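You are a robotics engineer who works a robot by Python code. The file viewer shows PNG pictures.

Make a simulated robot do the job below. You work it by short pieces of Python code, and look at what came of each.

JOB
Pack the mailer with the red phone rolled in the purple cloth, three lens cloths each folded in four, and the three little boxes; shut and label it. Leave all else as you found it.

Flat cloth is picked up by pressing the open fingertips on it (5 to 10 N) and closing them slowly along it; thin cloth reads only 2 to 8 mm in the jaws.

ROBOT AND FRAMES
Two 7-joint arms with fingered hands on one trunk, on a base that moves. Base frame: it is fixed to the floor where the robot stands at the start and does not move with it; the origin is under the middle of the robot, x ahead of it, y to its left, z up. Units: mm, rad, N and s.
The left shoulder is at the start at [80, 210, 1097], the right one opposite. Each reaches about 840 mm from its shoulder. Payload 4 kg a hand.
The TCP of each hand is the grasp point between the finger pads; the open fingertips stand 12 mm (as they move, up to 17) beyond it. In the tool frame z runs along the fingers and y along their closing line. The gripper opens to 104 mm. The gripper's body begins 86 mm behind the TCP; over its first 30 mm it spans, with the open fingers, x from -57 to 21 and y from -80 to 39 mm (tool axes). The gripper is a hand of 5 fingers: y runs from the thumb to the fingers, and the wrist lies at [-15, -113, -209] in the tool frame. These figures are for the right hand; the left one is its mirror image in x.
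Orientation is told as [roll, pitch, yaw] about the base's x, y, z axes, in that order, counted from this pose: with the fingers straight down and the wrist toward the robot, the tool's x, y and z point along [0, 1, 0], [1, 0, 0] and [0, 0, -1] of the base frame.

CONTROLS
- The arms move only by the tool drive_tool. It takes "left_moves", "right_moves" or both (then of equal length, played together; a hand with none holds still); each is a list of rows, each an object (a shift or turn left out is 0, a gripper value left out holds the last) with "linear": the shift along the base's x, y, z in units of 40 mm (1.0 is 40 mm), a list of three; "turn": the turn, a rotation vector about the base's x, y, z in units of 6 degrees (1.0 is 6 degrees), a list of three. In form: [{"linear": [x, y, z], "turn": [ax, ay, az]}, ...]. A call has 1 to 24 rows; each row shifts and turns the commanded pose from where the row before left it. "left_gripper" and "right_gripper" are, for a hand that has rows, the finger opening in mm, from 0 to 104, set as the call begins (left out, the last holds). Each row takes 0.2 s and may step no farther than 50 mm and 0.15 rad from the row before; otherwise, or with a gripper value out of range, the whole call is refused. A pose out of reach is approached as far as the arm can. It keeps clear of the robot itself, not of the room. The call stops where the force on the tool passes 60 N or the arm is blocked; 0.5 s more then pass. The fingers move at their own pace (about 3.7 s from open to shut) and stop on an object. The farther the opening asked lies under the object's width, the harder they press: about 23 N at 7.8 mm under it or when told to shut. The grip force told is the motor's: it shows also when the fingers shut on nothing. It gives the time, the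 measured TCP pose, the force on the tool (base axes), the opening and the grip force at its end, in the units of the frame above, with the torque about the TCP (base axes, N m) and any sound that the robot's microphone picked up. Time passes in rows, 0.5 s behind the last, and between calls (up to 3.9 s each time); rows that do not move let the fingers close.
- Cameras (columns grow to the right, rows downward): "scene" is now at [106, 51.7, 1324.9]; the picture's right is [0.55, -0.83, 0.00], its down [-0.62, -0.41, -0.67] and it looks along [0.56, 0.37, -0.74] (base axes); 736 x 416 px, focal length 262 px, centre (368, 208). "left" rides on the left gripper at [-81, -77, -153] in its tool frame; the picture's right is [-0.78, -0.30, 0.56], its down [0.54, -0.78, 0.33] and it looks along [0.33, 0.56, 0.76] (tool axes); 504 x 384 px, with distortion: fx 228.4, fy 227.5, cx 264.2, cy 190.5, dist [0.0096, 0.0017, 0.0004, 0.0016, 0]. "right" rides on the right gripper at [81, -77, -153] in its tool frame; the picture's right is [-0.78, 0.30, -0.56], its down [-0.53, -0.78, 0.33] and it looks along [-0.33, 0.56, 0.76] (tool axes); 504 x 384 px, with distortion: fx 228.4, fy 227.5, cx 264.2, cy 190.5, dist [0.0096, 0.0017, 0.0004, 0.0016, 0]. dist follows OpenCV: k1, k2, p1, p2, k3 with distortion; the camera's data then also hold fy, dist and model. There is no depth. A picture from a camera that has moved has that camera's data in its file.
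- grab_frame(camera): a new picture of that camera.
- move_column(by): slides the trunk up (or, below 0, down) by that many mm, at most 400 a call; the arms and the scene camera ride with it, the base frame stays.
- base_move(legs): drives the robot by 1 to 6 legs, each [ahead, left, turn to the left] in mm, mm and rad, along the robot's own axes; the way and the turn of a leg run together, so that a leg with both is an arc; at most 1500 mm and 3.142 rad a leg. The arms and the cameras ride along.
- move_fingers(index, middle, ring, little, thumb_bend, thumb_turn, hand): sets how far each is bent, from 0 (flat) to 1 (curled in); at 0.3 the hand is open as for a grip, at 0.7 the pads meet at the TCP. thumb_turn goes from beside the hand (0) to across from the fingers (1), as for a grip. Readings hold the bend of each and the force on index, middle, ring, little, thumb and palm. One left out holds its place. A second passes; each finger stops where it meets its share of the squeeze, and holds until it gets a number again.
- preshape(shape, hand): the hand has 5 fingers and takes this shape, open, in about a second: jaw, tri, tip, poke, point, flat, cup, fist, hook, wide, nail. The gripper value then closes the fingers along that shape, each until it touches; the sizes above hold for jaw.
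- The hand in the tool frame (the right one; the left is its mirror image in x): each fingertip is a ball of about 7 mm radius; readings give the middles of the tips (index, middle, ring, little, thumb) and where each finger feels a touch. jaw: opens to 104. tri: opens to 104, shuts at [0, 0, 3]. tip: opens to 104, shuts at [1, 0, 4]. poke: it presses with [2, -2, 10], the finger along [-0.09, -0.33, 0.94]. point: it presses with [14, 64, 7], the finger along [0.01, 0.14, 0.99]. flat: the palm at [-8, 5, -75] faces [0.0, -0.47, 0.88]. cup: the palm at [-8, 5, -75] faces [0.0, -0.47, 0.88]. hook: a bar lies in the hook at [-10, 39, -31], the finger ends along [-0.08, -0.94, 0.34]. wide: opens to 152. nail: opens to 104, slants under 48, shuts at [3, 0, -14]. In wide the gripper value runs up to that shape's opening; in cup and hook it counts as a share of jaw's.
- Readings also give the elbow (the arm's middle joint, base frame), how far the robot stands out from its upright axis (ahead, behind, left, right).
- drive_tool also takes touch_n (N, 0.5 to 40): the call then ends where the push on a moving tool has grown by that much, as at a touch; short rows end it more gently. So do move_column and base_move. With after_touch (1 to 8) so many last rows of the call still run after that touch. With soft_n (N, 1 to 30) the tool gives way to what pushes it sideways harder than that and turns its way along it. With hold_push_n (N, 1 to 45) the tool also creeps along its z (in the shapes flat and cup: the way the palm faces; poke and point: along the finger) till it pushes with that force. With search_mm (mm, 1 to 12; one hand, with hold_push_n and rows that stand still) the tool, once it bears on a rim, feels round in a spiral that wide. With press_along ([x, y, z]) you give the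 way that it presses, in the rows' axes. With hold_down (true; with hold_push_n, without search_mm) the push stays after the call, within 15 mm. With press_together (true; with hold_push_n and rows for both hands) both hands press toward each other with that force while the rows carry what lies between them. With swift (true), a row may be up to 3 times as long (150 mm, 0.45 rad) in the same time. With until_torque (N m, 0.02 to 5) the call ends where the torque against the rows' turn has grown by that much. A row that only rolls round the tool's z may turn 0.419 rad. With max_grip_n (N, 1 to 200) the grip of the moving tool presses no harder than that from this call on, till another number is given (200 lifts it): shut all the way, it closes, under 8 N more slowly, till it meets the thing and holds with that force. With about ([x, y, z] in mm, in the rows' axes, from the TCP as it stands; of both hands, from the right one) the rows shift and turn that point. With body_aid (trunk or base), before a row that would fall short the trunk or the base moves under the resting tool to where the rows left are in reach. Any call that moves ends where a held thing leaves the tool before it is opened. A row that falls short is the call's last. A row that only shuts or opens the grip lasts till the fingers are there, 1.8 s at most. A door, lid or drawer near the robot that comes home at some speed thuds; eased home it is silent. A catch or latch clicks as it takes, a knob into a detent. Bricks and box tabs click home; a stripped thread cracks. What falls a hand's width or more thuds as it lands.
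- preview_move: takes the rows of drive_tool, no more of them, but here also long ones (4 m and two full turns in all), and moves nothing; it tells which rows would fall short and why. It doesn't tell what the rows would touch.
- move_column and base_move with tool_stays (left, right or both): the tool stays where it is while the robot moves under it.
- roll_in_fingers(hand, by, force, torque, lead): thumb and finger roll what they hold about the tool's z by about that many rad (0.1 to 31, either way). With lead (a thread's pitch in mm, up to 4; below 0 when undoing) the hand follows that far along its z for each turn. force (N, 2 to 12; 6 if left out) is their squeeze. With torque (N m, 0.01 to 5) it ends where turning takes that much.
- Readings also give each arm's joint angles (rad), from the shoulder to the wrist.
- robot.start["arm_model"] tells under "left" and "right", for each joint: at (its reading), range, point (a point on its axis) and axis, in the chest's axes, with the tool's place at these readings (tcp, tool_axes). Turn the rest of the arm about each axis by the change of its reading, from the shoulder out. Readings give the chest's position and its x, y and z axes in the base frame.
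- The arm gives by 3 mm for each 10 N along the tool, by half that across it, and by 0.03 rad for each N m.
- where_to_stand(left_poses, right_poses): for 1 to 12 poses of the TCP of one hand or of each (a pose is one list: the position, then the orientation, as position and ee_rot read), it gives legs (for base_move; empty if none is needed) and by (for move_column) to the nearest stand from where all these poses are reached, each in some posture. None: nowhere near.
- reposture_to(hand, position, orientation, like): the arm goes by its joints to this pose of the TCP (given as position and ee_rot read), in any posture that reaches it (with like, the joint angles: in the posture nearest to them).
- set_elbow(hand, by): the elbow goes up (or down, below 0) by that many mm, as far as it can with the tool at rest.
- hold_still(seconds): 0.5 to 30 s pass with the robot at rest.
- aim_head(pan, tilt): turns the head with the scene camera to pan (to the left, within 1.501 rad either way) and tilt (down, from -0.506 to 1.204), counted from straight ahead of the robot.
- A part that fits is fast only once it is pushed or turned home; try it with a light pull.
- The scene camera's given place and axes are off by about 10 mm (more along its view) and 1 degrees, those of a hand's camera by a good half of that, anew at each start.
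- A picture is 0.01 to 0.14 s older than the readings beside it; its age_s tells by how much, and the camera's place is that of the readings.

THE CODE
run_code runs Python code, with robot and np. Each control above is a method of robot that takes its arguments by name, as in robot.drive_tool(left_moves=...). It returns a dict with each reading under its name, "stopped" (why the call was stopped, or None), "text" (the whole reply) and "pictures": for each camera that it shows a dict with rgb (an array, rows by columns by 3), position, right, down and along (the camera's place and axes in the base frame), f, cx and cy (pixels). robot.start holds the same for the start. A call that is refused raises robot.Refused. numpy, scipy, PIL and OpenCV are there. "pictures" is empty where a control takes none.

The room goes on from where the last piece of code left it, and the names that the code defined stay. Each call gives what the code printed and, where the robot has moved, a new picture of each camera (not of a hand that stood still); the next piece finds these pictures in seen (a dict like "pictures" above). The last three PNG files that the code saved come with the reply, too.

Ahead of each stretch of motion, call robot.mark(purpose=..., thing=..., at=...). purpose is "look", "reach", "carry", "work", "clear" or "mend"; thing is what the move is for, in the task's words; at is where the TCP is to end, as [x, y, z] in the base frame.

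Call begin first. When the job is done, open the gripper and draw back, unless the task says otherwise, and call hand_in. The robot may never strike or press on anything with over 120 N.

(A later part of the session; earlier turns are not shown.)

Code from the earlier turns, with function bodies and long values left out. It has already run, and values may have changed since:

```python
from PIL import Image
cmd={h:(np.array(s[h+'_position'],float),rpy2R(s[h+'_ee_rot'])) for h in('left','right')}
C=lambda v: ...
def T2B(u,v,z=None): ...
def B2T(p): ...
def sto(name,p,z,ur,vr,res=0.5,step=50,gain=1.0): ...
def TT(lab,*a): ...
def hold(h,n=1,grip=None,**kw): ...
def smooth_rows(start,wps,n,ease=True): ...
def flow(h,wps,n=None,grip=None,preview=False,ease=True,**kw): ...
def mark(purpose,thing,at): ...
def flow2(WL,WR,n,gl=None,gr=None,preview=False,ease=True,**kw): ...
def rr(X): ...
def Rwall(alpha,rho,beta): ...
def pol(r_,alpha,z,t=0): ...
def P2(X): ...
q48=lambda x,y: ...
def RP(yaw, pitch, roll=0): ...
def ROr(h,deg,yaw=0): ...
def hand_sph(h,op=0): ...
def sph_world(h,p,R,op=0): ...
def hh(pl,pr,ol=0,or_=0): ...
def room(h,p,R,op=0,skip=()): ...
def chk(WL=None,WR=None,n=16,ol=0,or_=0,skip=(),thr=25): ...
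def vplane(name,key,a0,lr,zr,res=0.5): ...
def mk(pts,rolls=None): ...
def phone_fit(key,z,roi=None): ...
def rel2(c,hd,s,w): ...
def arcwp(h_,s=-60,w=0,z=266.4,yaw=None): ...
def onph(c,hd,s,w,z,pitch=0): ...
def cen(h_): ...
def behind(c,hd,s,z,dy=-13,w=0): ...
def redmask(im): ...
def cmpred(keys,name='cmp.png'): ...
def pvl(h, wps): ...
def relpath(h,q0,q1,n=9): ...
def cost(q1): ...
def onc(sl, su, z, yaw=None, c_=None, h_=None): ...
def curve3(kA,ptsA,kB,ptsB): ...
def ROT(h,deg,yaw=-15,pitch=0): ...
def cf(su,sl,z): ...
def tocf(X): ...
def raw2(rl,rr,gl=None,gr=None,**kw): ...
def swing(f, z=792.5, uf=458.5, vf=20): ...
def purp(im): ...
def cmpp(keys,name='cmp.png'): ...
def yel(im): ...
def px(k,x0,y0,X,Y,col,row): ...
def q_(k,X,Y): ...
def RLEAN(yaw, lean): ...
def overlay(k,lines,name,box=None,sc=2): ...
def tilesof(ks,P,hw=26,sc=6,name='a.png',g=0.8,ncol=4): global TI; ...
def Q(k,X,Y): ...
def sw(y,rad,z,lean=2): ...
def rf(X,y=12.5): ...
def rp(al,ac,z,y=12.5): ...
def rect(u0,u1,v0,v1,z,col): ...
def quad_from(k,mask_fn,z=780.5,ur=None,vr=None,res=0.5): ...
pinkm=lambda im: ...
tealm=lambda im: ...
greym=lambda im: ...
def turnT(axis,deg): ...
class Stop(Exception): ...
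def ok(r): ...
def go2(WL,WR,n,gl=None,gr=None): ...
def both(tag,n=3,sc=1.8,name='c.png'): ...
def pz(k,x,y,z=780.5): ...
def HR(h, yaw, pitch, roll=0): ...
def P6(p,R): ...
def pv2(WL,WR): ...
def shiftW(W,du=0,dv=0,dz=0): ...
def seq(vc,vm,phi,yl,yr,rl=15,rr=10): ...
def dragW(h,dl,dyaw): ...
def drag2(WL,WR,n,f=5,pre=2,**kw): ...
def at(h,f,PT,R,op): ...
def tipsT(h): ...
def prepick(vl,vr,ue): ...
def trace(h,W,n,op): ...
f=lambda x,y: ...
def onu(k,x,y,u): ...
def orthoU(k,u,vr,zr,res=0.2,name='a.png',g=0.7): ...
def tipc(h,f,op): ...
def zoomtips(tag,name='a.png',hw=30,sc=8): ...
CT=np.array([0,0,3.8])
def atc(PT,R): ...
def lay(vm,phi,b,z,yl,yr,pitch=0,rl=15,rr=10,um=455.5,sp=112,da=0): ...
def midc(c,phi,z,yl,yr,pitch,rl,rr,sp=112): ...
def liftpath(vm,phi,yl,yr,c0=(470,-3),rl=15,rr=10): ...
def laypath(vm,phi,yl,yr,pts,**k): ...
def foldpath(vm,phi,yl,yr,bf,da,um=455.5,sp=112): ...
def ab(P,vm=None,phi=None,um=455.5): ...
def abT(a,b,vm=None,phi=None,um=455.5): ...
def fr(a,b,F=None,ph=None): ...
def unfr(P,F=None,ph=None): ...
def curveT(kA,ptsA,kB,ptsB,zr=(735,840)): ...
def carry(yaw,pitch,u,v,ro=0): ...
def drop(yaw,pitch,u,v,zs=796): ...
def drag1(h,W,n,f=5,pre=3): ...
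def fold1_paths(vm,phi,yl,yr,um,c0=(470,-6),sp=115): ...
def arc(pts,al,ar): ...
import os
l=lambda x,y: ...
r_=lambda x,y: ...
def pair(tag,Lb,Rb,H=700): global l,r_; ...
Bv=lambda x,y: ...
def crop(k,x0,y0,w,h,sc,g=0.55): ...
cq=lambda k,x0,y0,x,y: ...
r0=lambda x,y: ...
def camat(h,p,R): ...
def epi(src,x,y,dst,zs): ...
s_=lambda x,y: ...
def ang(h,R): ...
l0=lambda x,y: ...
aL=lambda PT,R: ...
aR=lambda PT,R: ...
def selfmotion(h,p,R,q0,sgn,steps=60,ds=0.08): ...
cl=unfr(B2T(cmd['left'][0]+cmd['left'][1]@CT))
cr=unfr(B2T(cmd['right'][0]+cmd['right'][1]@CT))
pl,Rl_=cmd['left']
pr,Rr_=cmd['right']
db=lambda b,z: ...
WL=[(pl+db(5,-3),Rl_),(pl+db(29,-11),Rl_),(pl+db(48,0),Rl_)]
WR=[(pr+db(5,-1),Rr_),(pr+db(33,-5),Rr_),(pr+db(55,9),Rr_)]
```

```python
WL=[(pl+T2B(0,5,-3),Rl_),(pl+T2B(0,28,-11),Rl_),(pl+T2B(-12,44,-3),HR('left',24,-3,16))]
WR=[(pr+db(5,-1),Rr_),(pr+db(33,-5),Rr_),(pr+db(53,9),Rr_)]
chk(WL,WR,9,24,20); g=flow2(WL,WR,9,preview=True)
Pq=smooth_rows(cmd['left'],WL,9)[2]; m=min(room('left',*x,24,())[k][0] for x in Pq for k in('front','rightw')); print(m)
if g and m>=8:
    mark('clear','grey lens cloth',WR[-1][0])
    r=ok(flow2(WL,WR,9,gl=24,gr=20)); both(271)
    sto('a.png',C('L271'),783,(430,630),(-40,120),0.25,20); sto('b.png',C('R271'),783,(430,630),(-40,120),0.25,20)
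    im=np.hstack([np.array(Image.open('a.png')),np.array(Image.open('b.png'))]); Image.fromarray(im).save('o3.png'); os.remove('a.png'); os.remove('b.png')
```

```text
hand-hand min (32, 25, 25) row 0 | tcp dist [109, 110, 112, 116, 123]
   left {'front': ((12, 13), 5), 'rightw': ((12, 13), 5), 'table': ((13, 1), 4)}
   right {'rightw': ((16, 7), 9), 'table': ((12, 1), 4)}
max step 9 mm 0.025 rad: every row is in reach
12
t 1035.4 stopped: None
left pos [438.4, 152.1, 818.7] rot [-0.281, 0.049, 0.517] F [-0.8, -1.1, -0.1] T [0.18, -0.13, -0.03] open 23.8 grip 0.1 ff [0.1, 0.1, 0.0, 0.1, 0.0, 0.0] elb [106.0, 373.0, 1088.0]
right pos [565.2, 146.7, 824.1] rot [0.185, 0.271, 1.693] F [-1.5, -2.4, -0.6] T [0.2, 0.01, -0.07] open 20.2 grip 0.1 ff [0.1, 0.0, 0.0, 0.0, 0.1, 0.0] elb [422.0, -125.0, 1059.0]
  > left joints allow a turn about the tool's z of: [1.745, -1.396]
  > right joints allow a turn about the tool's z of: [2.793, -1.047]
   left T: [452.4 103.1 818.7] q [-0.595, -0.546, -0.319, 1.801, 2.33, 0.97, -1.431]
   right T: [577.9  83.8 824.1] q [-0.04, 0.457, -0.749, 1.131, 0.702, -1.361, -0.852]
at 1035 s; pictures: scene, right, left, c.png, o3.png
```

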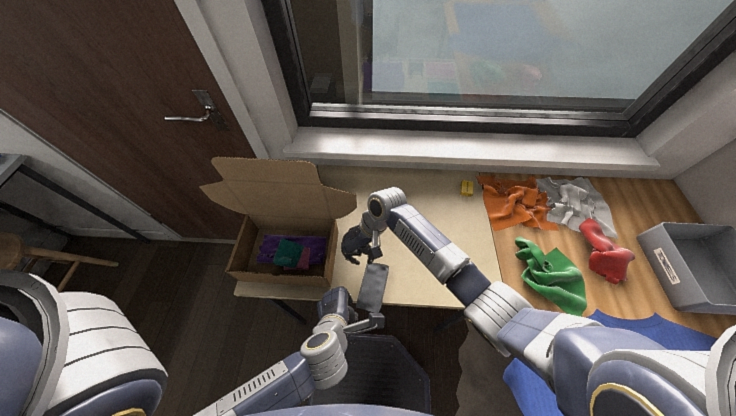

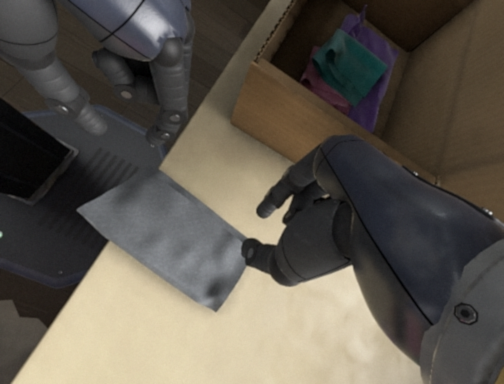

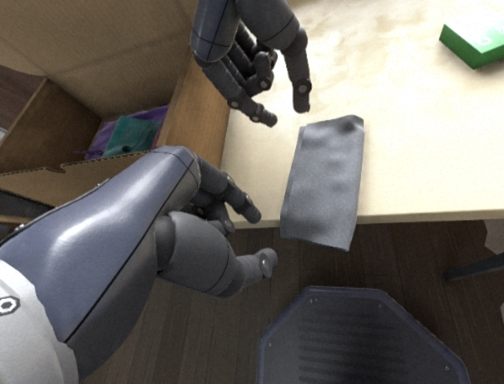

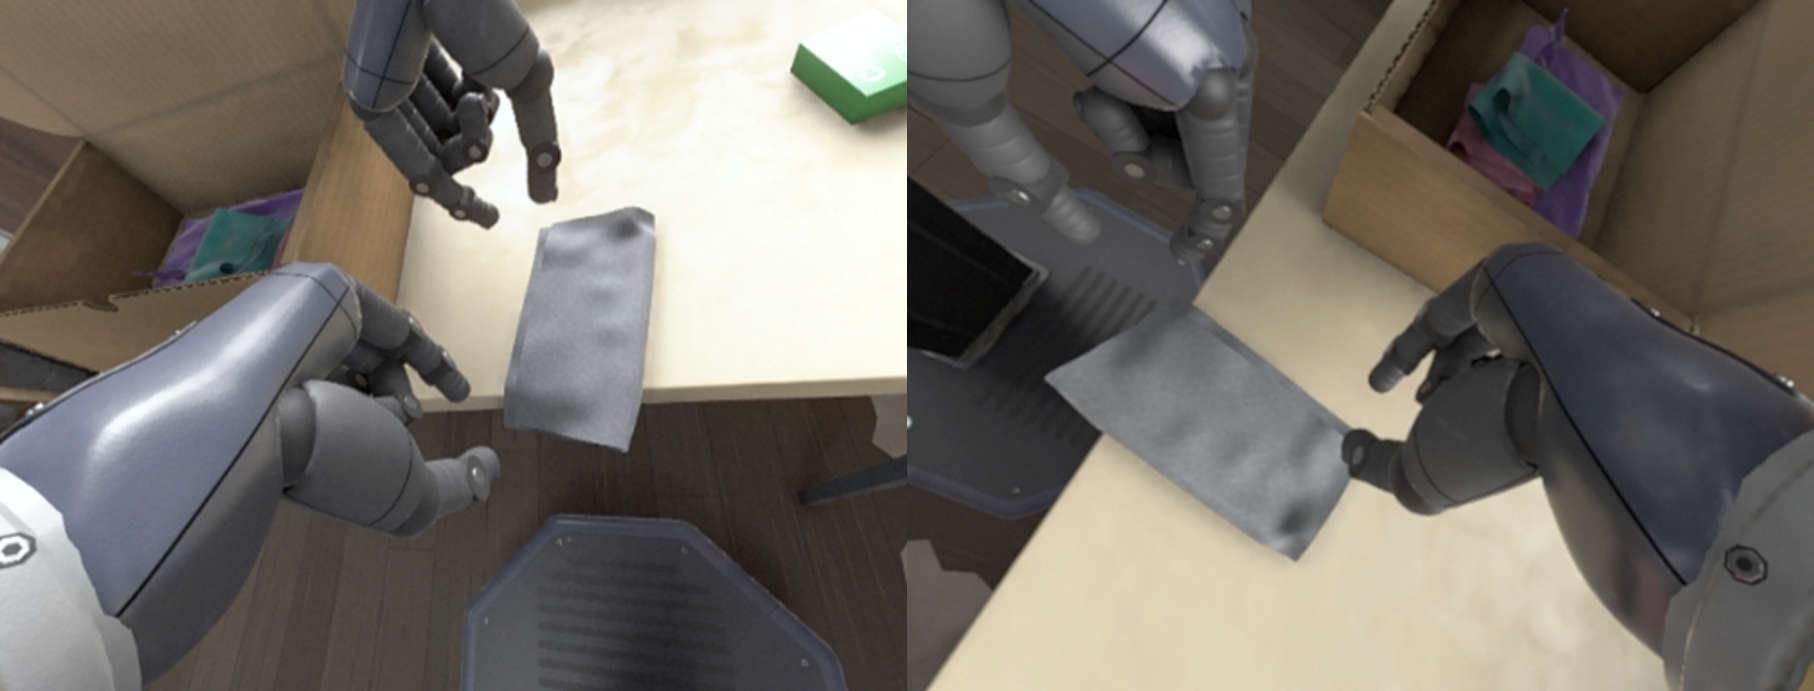

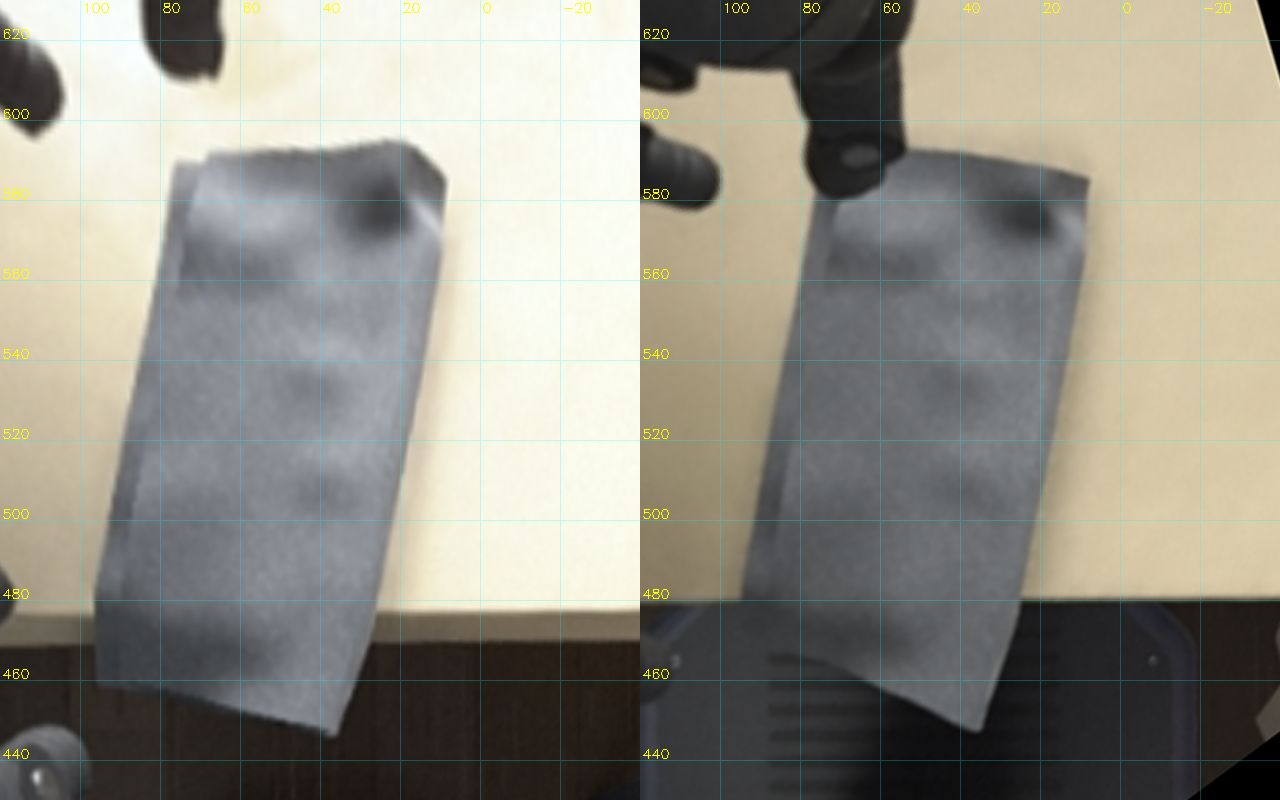

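```python
Rl=HR('left',-6,42); Rp=HR('right',36,-5,34); vS=62
WL=[at('left','thumb',(428,88,815),HR('left',18,6,11),32),at('left','thumb',(418,72,795),HR('left',4,28,4),42),at('left','thumb',(424,vS,765),Rl,46)]
WR=[(T2B(574,55,834),HR('right',80,-13,13)),(T2B(545,0,830),HR('right',55,-8,22)),at('right','index',(500,-6,806),Rp,30)]
chk(WL,WR,14,40,26); g=flow2(WL,WR,13,preview=True)
if g:
    mark('reach','grey lens cloth',WL[-1][0])
    r=ok(flow2(WL,WR,13,gl=46,gr=30)); both(272,n=5); print([tipsT(h) for h in cmd])
    Image.fromarray(pair(272,(215,175,325,285),(130,110,310,240),H=750)).save('z.png')
```

```text
hand-hand min (49, 0, 0) row 14 | tcp dist [125, 130, 135, 135, 131, 122, 105, 95]
   left {'front': ((17, 11), 0), 'rightw': ((17, 11), 0), 'table': ((18, 1), 14)}
   right {'rightw': ((16, 7), 0), 'table': ((6, 2), 14)}
max step 17 mm 0.092 rad: every row is in reach
t 1038.5 stopped: None
left pos [432.9, 108.8, 788.8] rot [0.002, -0.735, 0.004] F [0.8, -0.9, 0.5] T [0.1, -0.08, 0.07] open 44.9 grip 0.0 ff [0.0, 0.0, 0.0, 0.0, 0.0, 0.1] elb [183.0, 360.0, 1052.0]
right pos [484.4, 30.1, 810.6] rot [0.595, 0.072, 0.787] F [-1.5, -2.0, 1.5] T [-0.17, 0.1, -0.13] open 28.2 grip 0.1 ff [0.1, 0.0, 0.1, 0.1, 0.1, 0.0] elb [213.0, -95.0, 1049.1]
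  > left joints allow a turn about the tool's z of: [5.061, -3.316]
  > right joints allow a turn about the tool's z of: [2.618, -2.618]
   left T: [442.2  60.6 788.8] q [-0.77, -0.293, -0.686, 1.065, 1.417, 1.386, -0.867]
   right T: [484.8 -23.2 810.6] q [0.543, -0.26, -0.293, 1.532, 0.731, -1.386, -0.888]
[(array([466.8,  57.7, 805.7]), array([421.1,  63.5, 765.5])), (array([499.9,  -8.1, 805.7]), array([466. , -36.3, 809.8]))]
at 1039 s; pictures: scene, right, left, c.png, z.png
```

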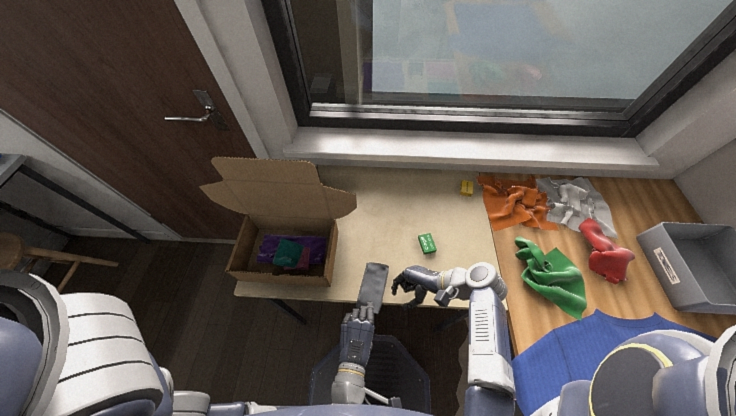

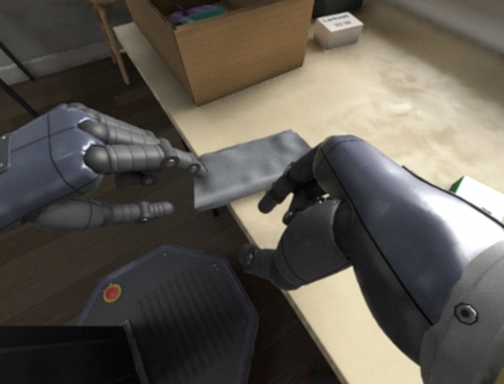

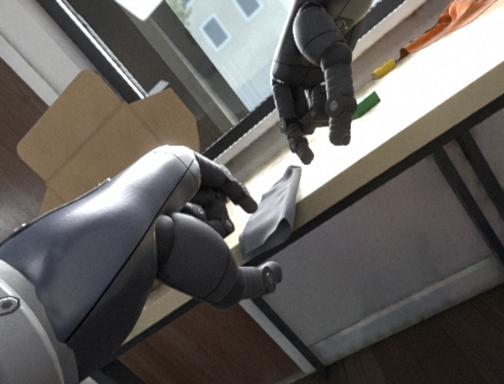

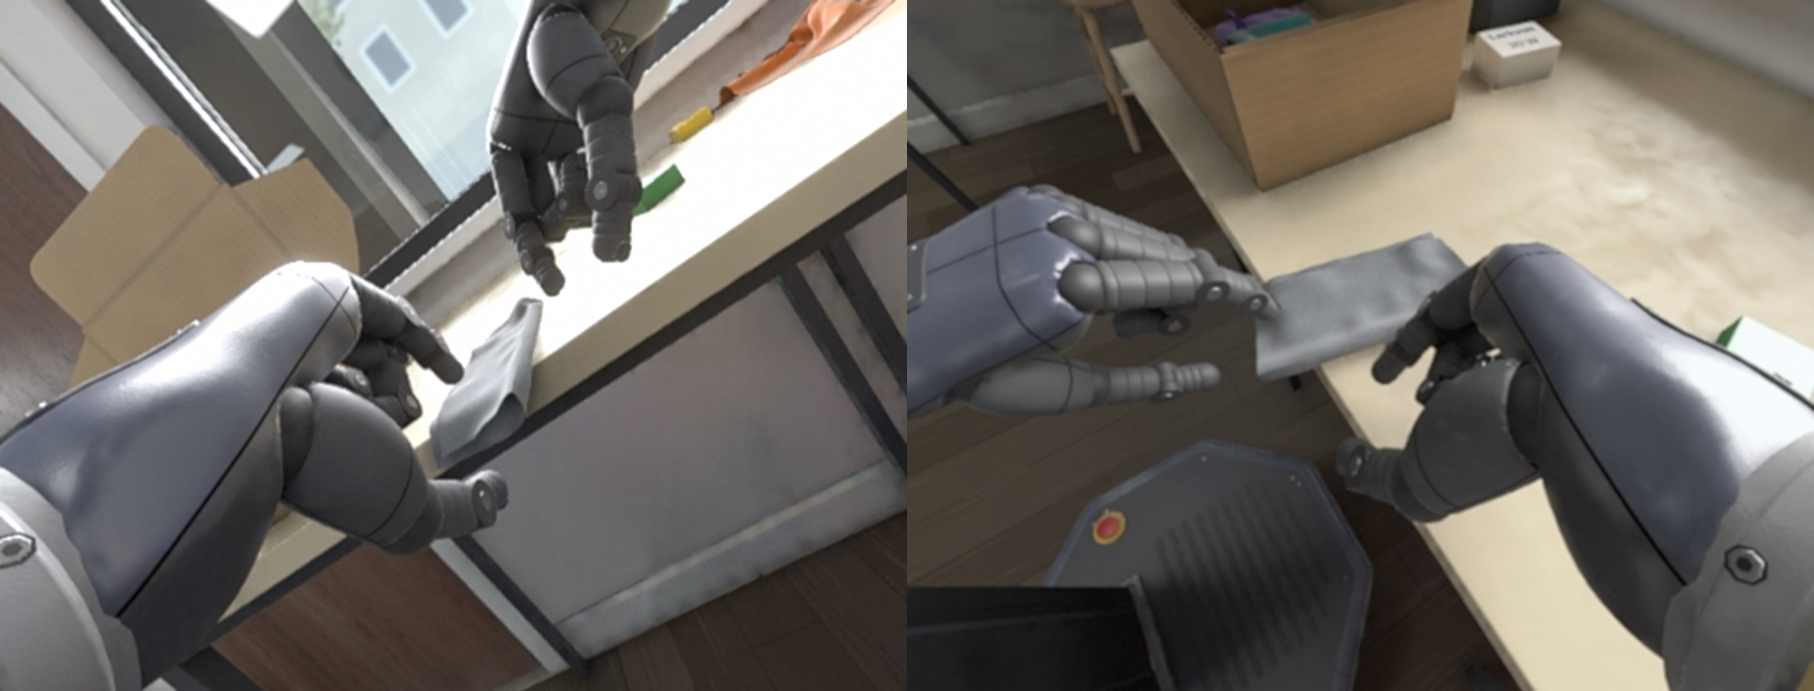

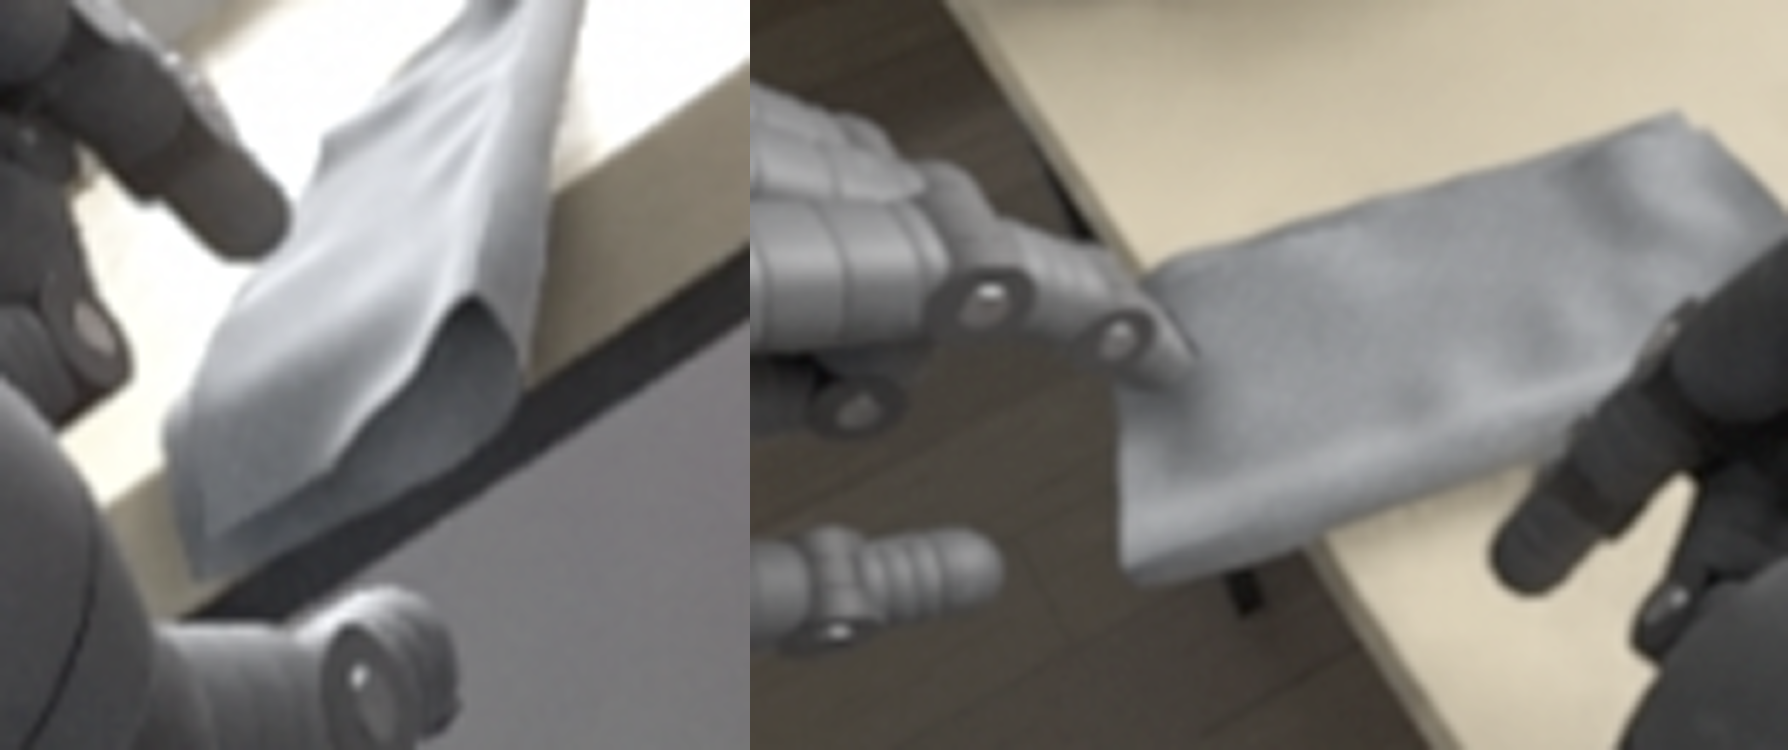

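```python
TT('crease top',('L272',*l(470,295)),('R272',*r_(1122,570)),('L271',*f(629,451)))
TT('bottom open corner',('L272',*l(195,580)),('L271',*f(505,428)))
TT('top open corner',('L272',*l(210,538)),('L271',*f(514,428)))
for x,y in ((522,395),(480,450),(400,490),(340,515),(260,555)):
    print('bottom edge',[onu('L272',*l(x,y),u).tolist() for u in (450,456,462,468)])
for x,y in ((410,375),(335,465),(270,505)):
    print('top edge',[onu('L272',*l(x,y),u).tolist() for u in (450,456,462)])
for x,y in ((600,445),(570,438),(540,432)):
    print('L271 near edge',[pz('L271',*f(x,y),z).tolist() for z in (768,774,780,786)])
```

```text
crease top [446.4  36.1 786.7] [1.8, 1.4, 1.2]
bottom open corner [461.5  98.5 769.7] [0.1, 0.1]
top open corner [460.4  92.1 774.1] [0.3, 0.3]
bottom edge [[450.0, 41.7, 771.3], [456.0, 43.3, 768.5], [462.0, 44.9, 765.8], [468.0, 46.5, 763.1]]
bottom edge [[450.0, 50.4, 768.2], [456.0, 52.4, 765.3], [462.0, 54.3, 762.5], [468.0, 56.2, 759.7]]
bottom edge [[450.0, 62.1, 769.5], [456.0, 64.4, 766.8], [462.0, 66.7, 764.0], [468.0, 69.0, 761.2]]
bottom edge [[450.0, 70.5, 771.2], [456.0, 73.1, 768.4], [462.0, 75.7, 765.7], [468.0, 78.3, 763.0]]
bottom edge [[450.0, 82.6, 772.6], [456.0, 85.6, 769.9], [462.0, 88.7, 767.3], [468.0, 91.7, 764.6]]
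top edge [[450.0, 51.2, 781.7], [456.0, 53.1, 779.3], [462.0, 55.1, 776.9]]
top edge [[450.0, 66.5, 777.2], [456.0, 69.0, 774.7], [462.0, 71.5, 772.2]]
top edge [[450.0, 76.9, 777.6], [456.0, 79.7, 775.1], [462.0, 82.6, 772.6]]
L271 near edge [[452.3044473928622, 48.36298617752095, 768.0], [451.02233334302815, 48.18602117327898, 774.0], [449.7402192931941, 48.009056169037, 780.0], [448.4581052433601, 47.83209116479501, 786.0]]
L271 near edge [[456.02241290123976, 63.369500237433655, 768.0], [454.64035865083036, 62.789154937784126, 774.0], [453.258304400421, 62.20880963813462, 780.0], [451.87625015001163, 61.62846433848509, 786.0]]
L271 near edge [[459.41905865835264, 79.29177181634103, 768.0], [457.9457013935704, 78.28343034200253, 774.0], [456.47234412878817, 77.27508886766407, 780.0], [454.9989868640059, 76.26674739332557, 786.0]]
at 1039 s; pictures: none, as the robot has not moved
```

```python
vS=63; op=50
WL2=[at('left','thumb',P,Rl,op) for P in [(436,vS,754),(452,vS,750.5),(468,vS,751),(469.5,vS,761),(466,vS,776)]]
chk(WL2,None,12,op,30); g=flow('left',WL2,11,preview=True)
if g:
    mark('reach','grey lens cloth',WL2[-1][0])
    r=ok(flow('left',WL2,11,grip=op)); print(tipsT('left'))
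    both(273); Image.fromarray(pair(273,(215,175,325,285),(130,110,310,240),H=750)).save('z.png')
    sto('o.png',C('R273'),784,(420,620),(-30,130),res=0.25,step=20)
```

```text
hand-hand min (33, 6, 6) row 9 | tcp dist [95, 94, 92, 91, 90, 86, 84]
   left {'table': ((1, 4), 9)}
   right {'table': ((6, 2), 0)}
11 rows, max step 9 mm 0.000 rad: every row is in reach
t 1041.0 stopped: None
left pos [475.5, 114.3, 801.7] rot [0.002, -0.733, 0.003] F [1.7, 0.9, -2.6] T [0.07, -0.48, -0.33] open 48.8 grip 0.1 ff [0.0, 0.0, 0.0, 0.1, 0.0, 0.0] elb [177.0, 363.0, 1054.0]
  > left joints allow a turn about the tool's z of: [4.712, -2.618]
   T: [485.2  61.4 801.7] q [-0.792, -0.311, -0.504, 1.157, 1.356, 1.234, -0.918]
(array([510.6,  58.3, 820.9]), array([463.2,  64. , 777.5]))
at 1041 s; pictures: scene, left, c.png, z.png, o.png
```

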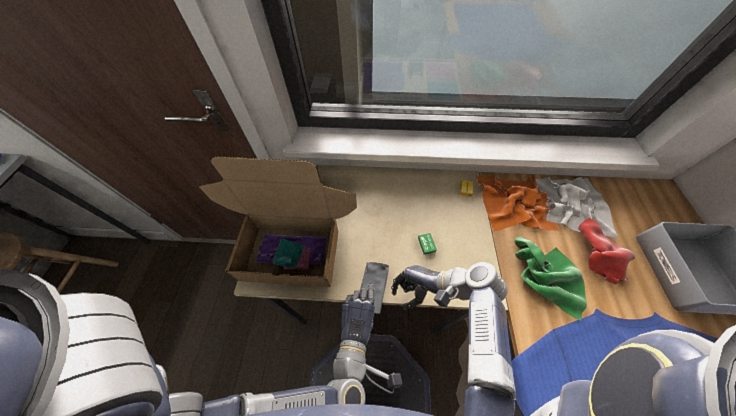

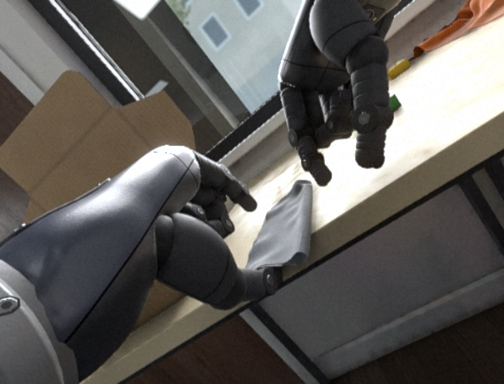

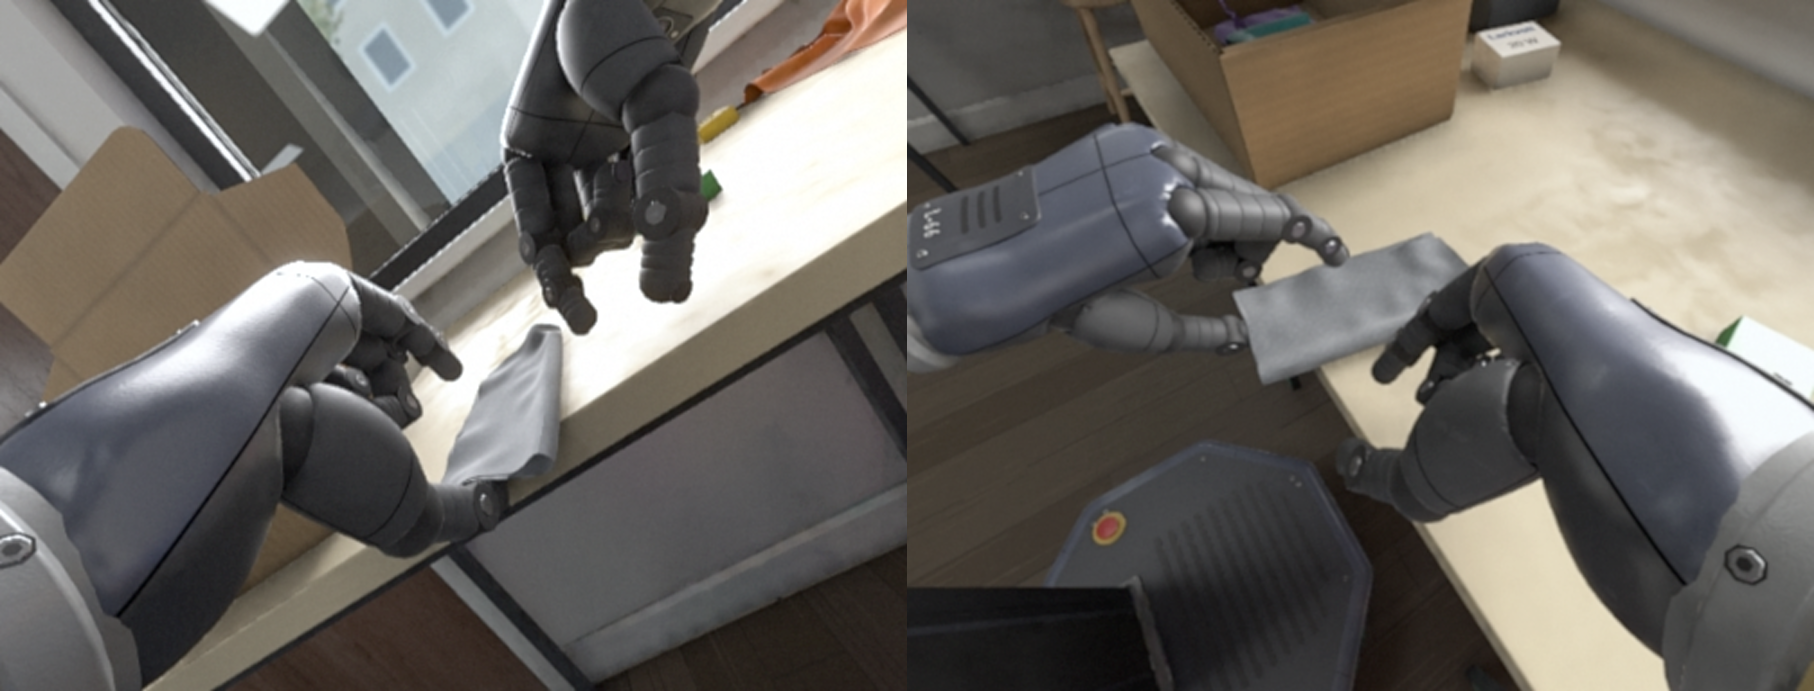

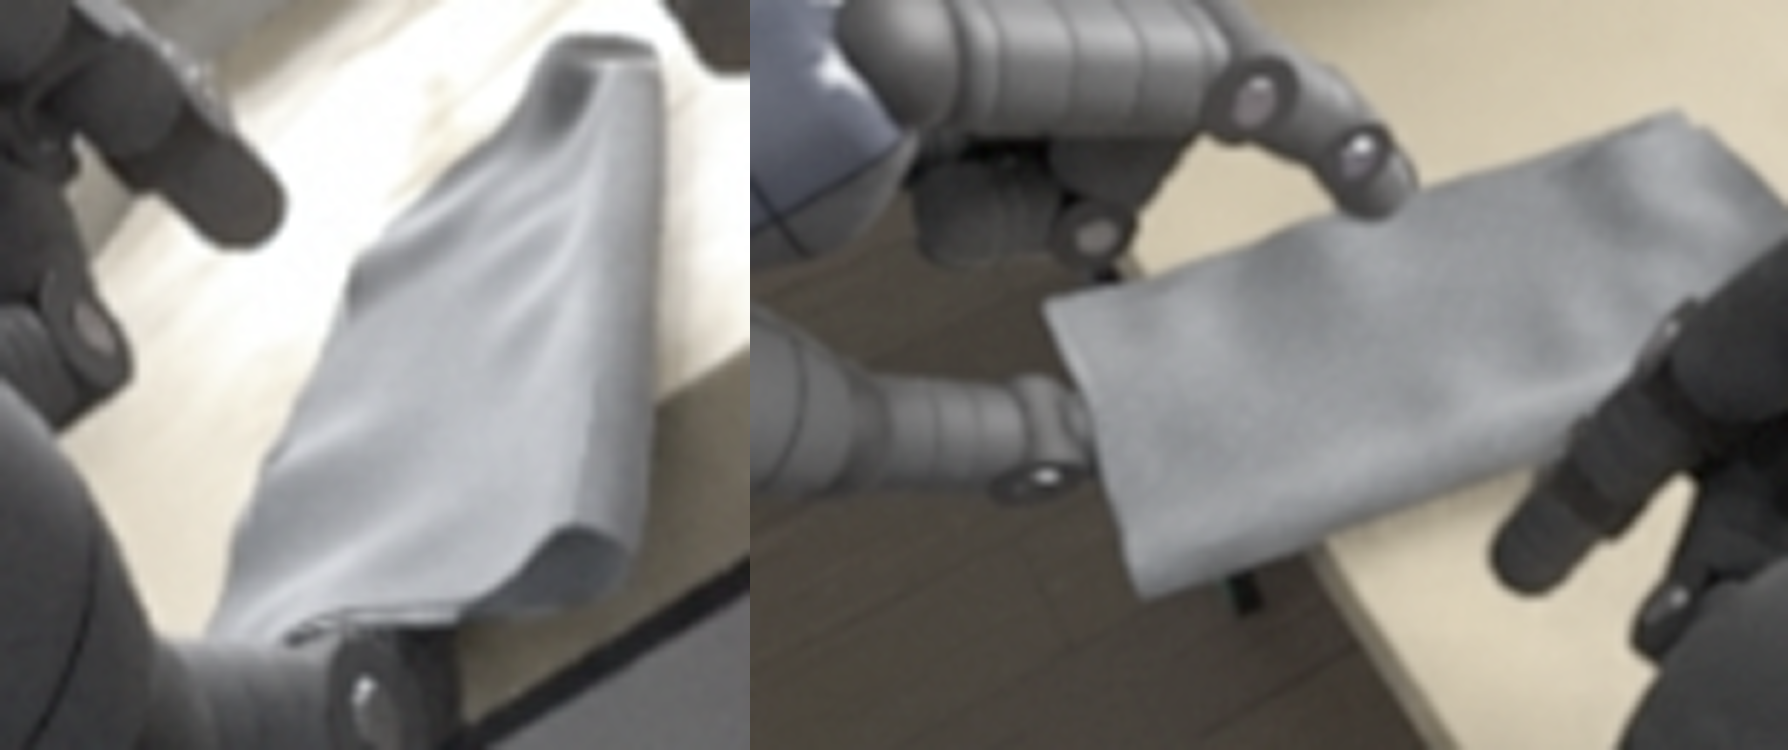

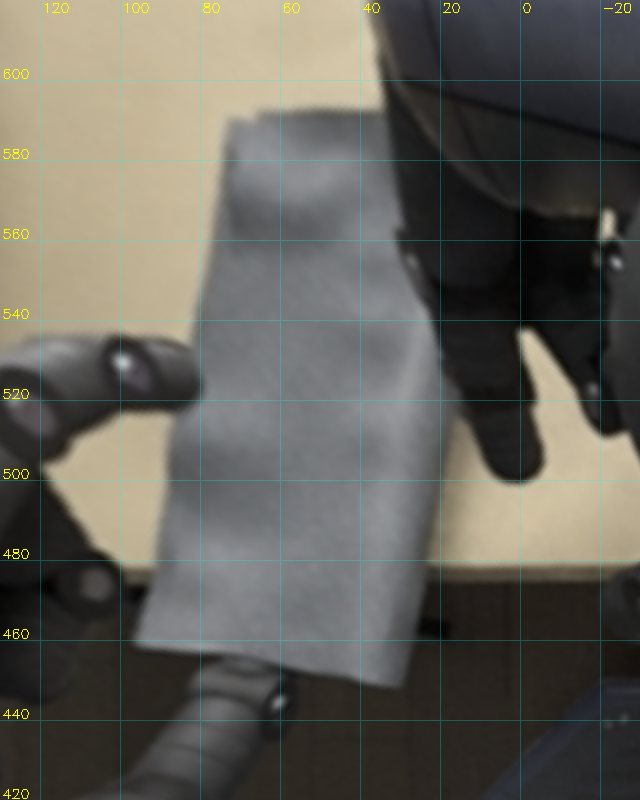

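```python
W=[at('left','thumb',(467,vS,778.5),Rl,37.5),at('left','thumb',(467,vS,779),Rl,25),at('left','thumb',(467,vS,779),Rl,12.5),at('left','thumb',(467,vS,779),Rl,0)]
r=ok(flow('left',W,11,grip=0,ease=False,max_grip_n=12))
if r['left_grip_force']<6: r=ok(hold('left',2))
print(tipsT('left')); both(274,name='b.png')
if r['left_grip_force']>6:
    W=[atc((453,vS-5,789),HR('left',-3,41)),atc((421,vS-10,795),HR('left',2,38))]
    chk(W,None,8,0,30)
    mark('work','grey lens cloth',W[-1][0])
    r=ok(flow('left',W,7))
    both(275); sto('o.png',C('R275'),782,(400,600),(-30,130),res=0.25,step=20)
```

```text
t 1044.0 stopped: None
left pos [458.1, 114.4, 788.0] rot [0.002, -0.733, 0.003] F [1.3, 0.2, 2.1] T [0.16, 0.09, -0.1] open 0.0 grip 11.8 ff [0.0, 0.0, 0.1, 0.1, 0.1, 0.0] elb [181.0, 360.0, 1052.0]
  > left joints allow a turn about the tool's z of: [4.712, -3.316]
   T: [467.9  63.4 788. ] q [-0.778, -0.293, -0.579, 1.082, 1.372, 1.297, -0.867]
(array([474.2,  58.6, 787.1]), array([463.6,  62.8, 778.9]))
hand-hand min (44, 6, 0) row 0 | tcp dist [90, 89, 91, 96, 101]
   left {'table': ((1, 1), 0)}
   right {'table': ((6, 2), 0)}
t 1046.3 stopped: None
left pos [407.5, 98.6, 798.9] rot [0.0, -0.663, 0.145] F [1.1, 0.9, -0.7] T [0.13, -0.22, -0.26] open 0.0 grip 11.8 ff [0.1, 0.0, 0.1, 0.0, 0.0, 0.1] elb [195.0, 342.0, 1045.0]
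  > left joints allow a turn about the tool's z of: [1.396, -0.175]
   T: [415.9  53.3 798.9] q [-0.644, -0.232, -0.963, 1.101, 1.662, 1.574, -0.955]
at 1046 s; pictures: scene, left, b.png, c.png, o.png
```

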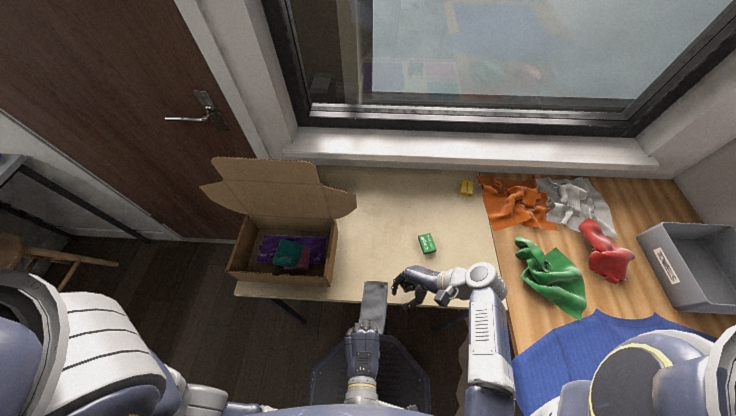

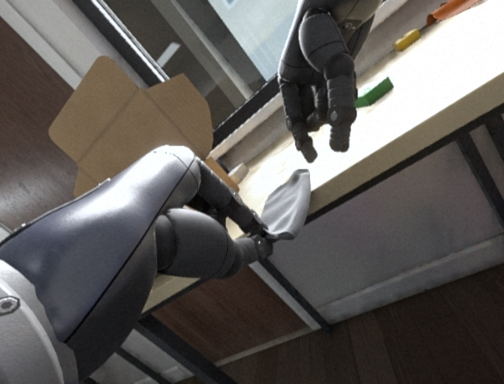

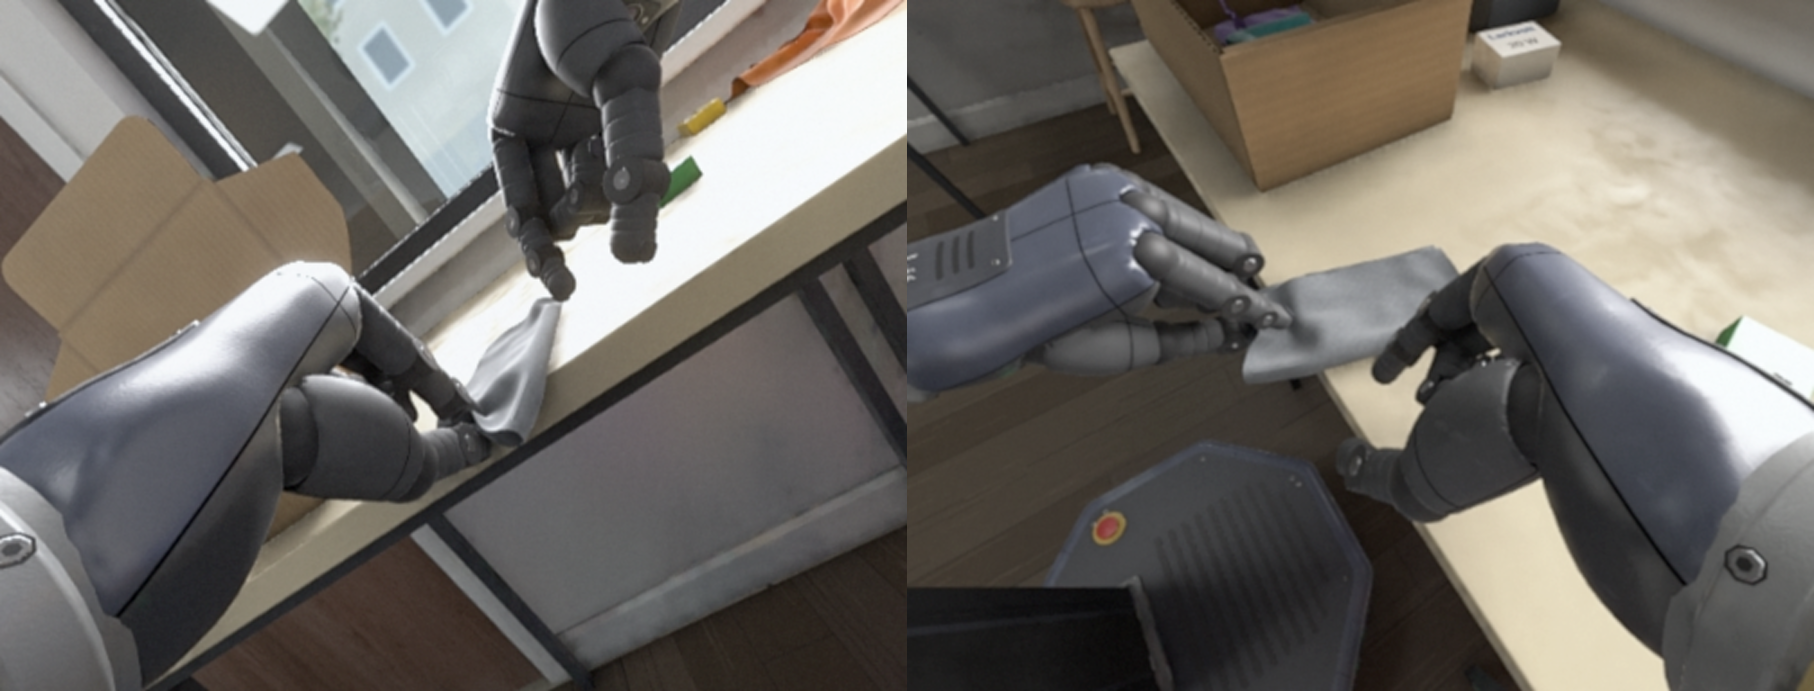

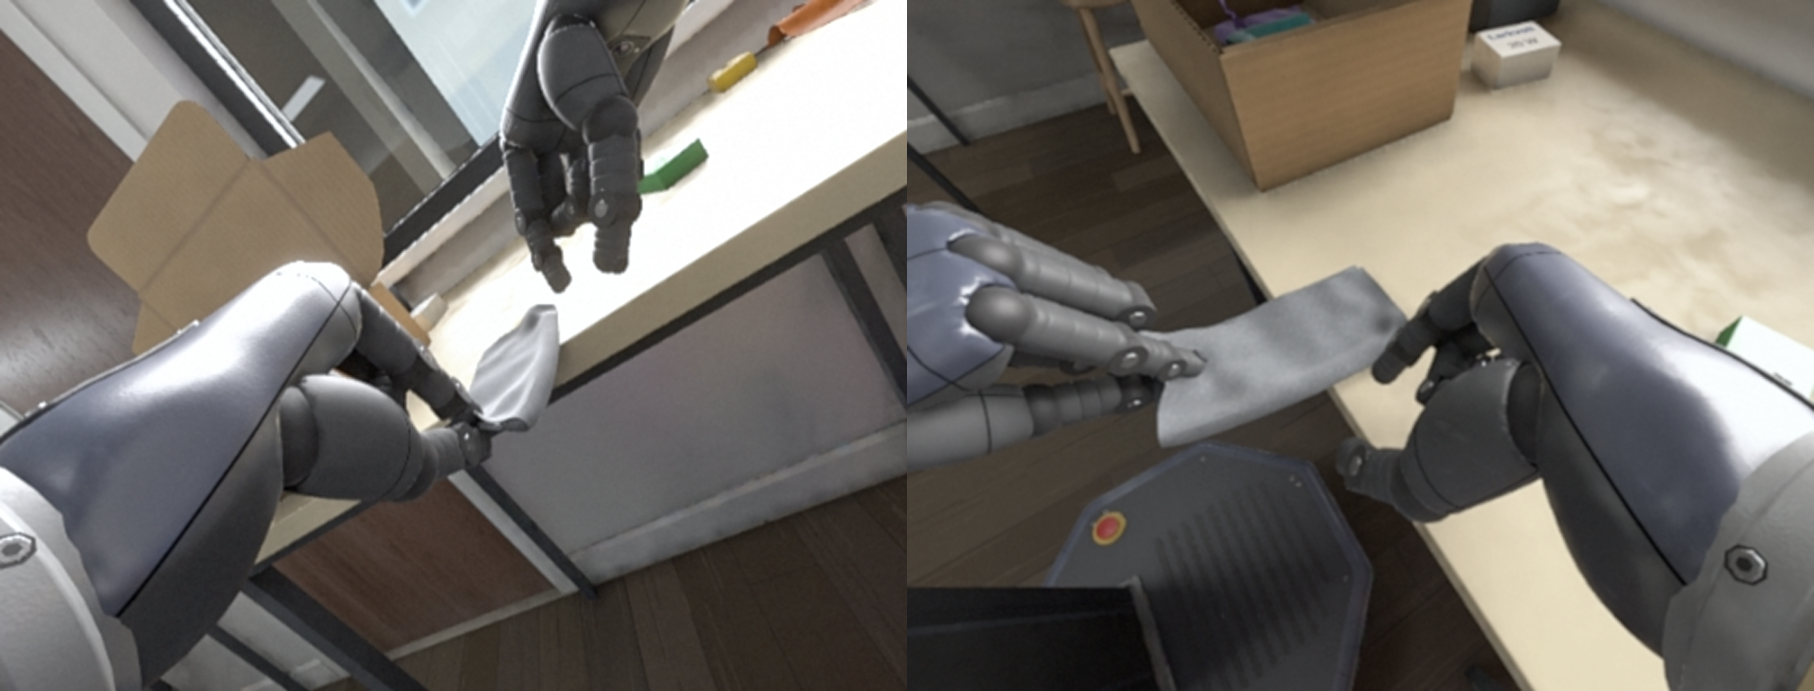

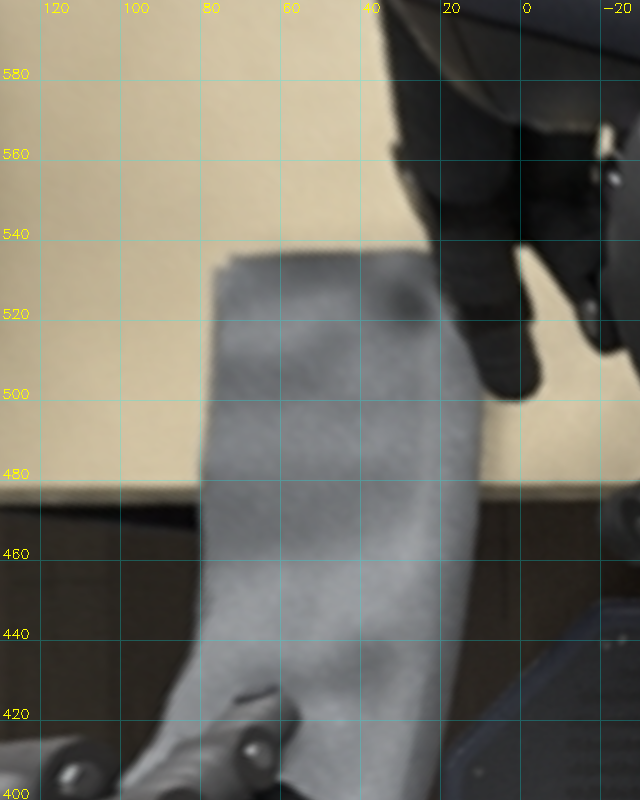

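```python
rows_=[]
for t in (226,227,228,229):
    rows_.append(np.hstack([crop('L%d'%t,200,150,150,150,3.2,0.7),crop('R%d'%t,120,80,200,180,480/180,0.7)]))
Image.fromarray(np.vstack([np.hstack(rows_[:2]),np.hstack(rows_[2:])])).save('z.png')
Image.fromarray(np.hstack([crop('L275',200,150,150,150,3.2,0.7),crop('R275',120,80,200,180,480/180,0.7)])).save('a.png')
TT('crease corner',('L275',*f(527,428)),('R275',*f(1163-907,446))); print(tipsT('left'))
```

```text
crease corner [395.8  23.  792.7] [1.6, 1.6]
(array([421. ,  51.6, 798.6]), array([410.7,  53. , 790.8]))
at 1046 s; pictures: a.png
```

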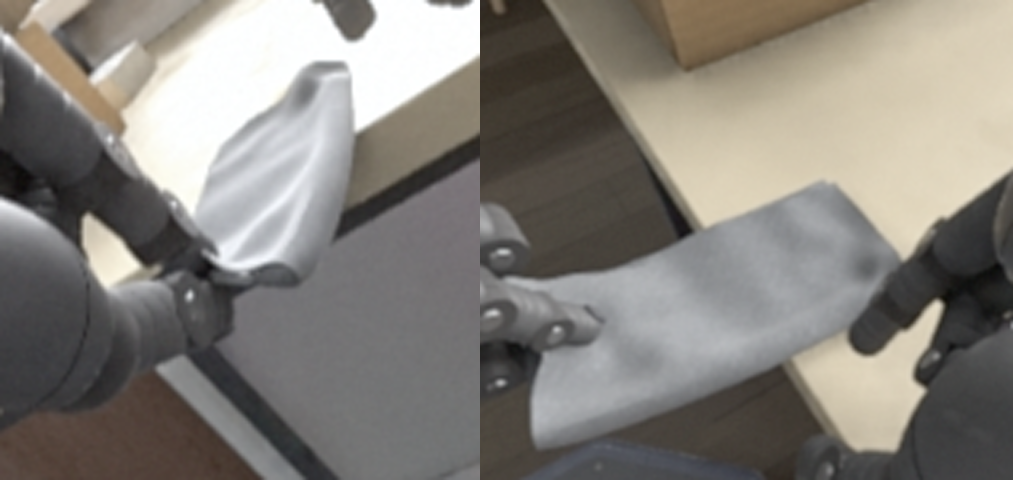

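View z.png

```text
The path z.png is not an absolute path, it should start with `/`. Maybe you meant /z.png?
```

```python
Image.fromarray(np.vstack([np.hstack(rows_[:2]),np.hstack(rows_[2:])])).save('y.png')
```

```text
at 1046 s; pictures: none, as the robot has not moved
```

```python
Image.fromarray(np.vstack([np.hstack(rows_[:2]),np.hstack(rows_[2:])])).resize((1900,900)).save('y.png')
```

```text
at 1046 s; pictures: y.png
```

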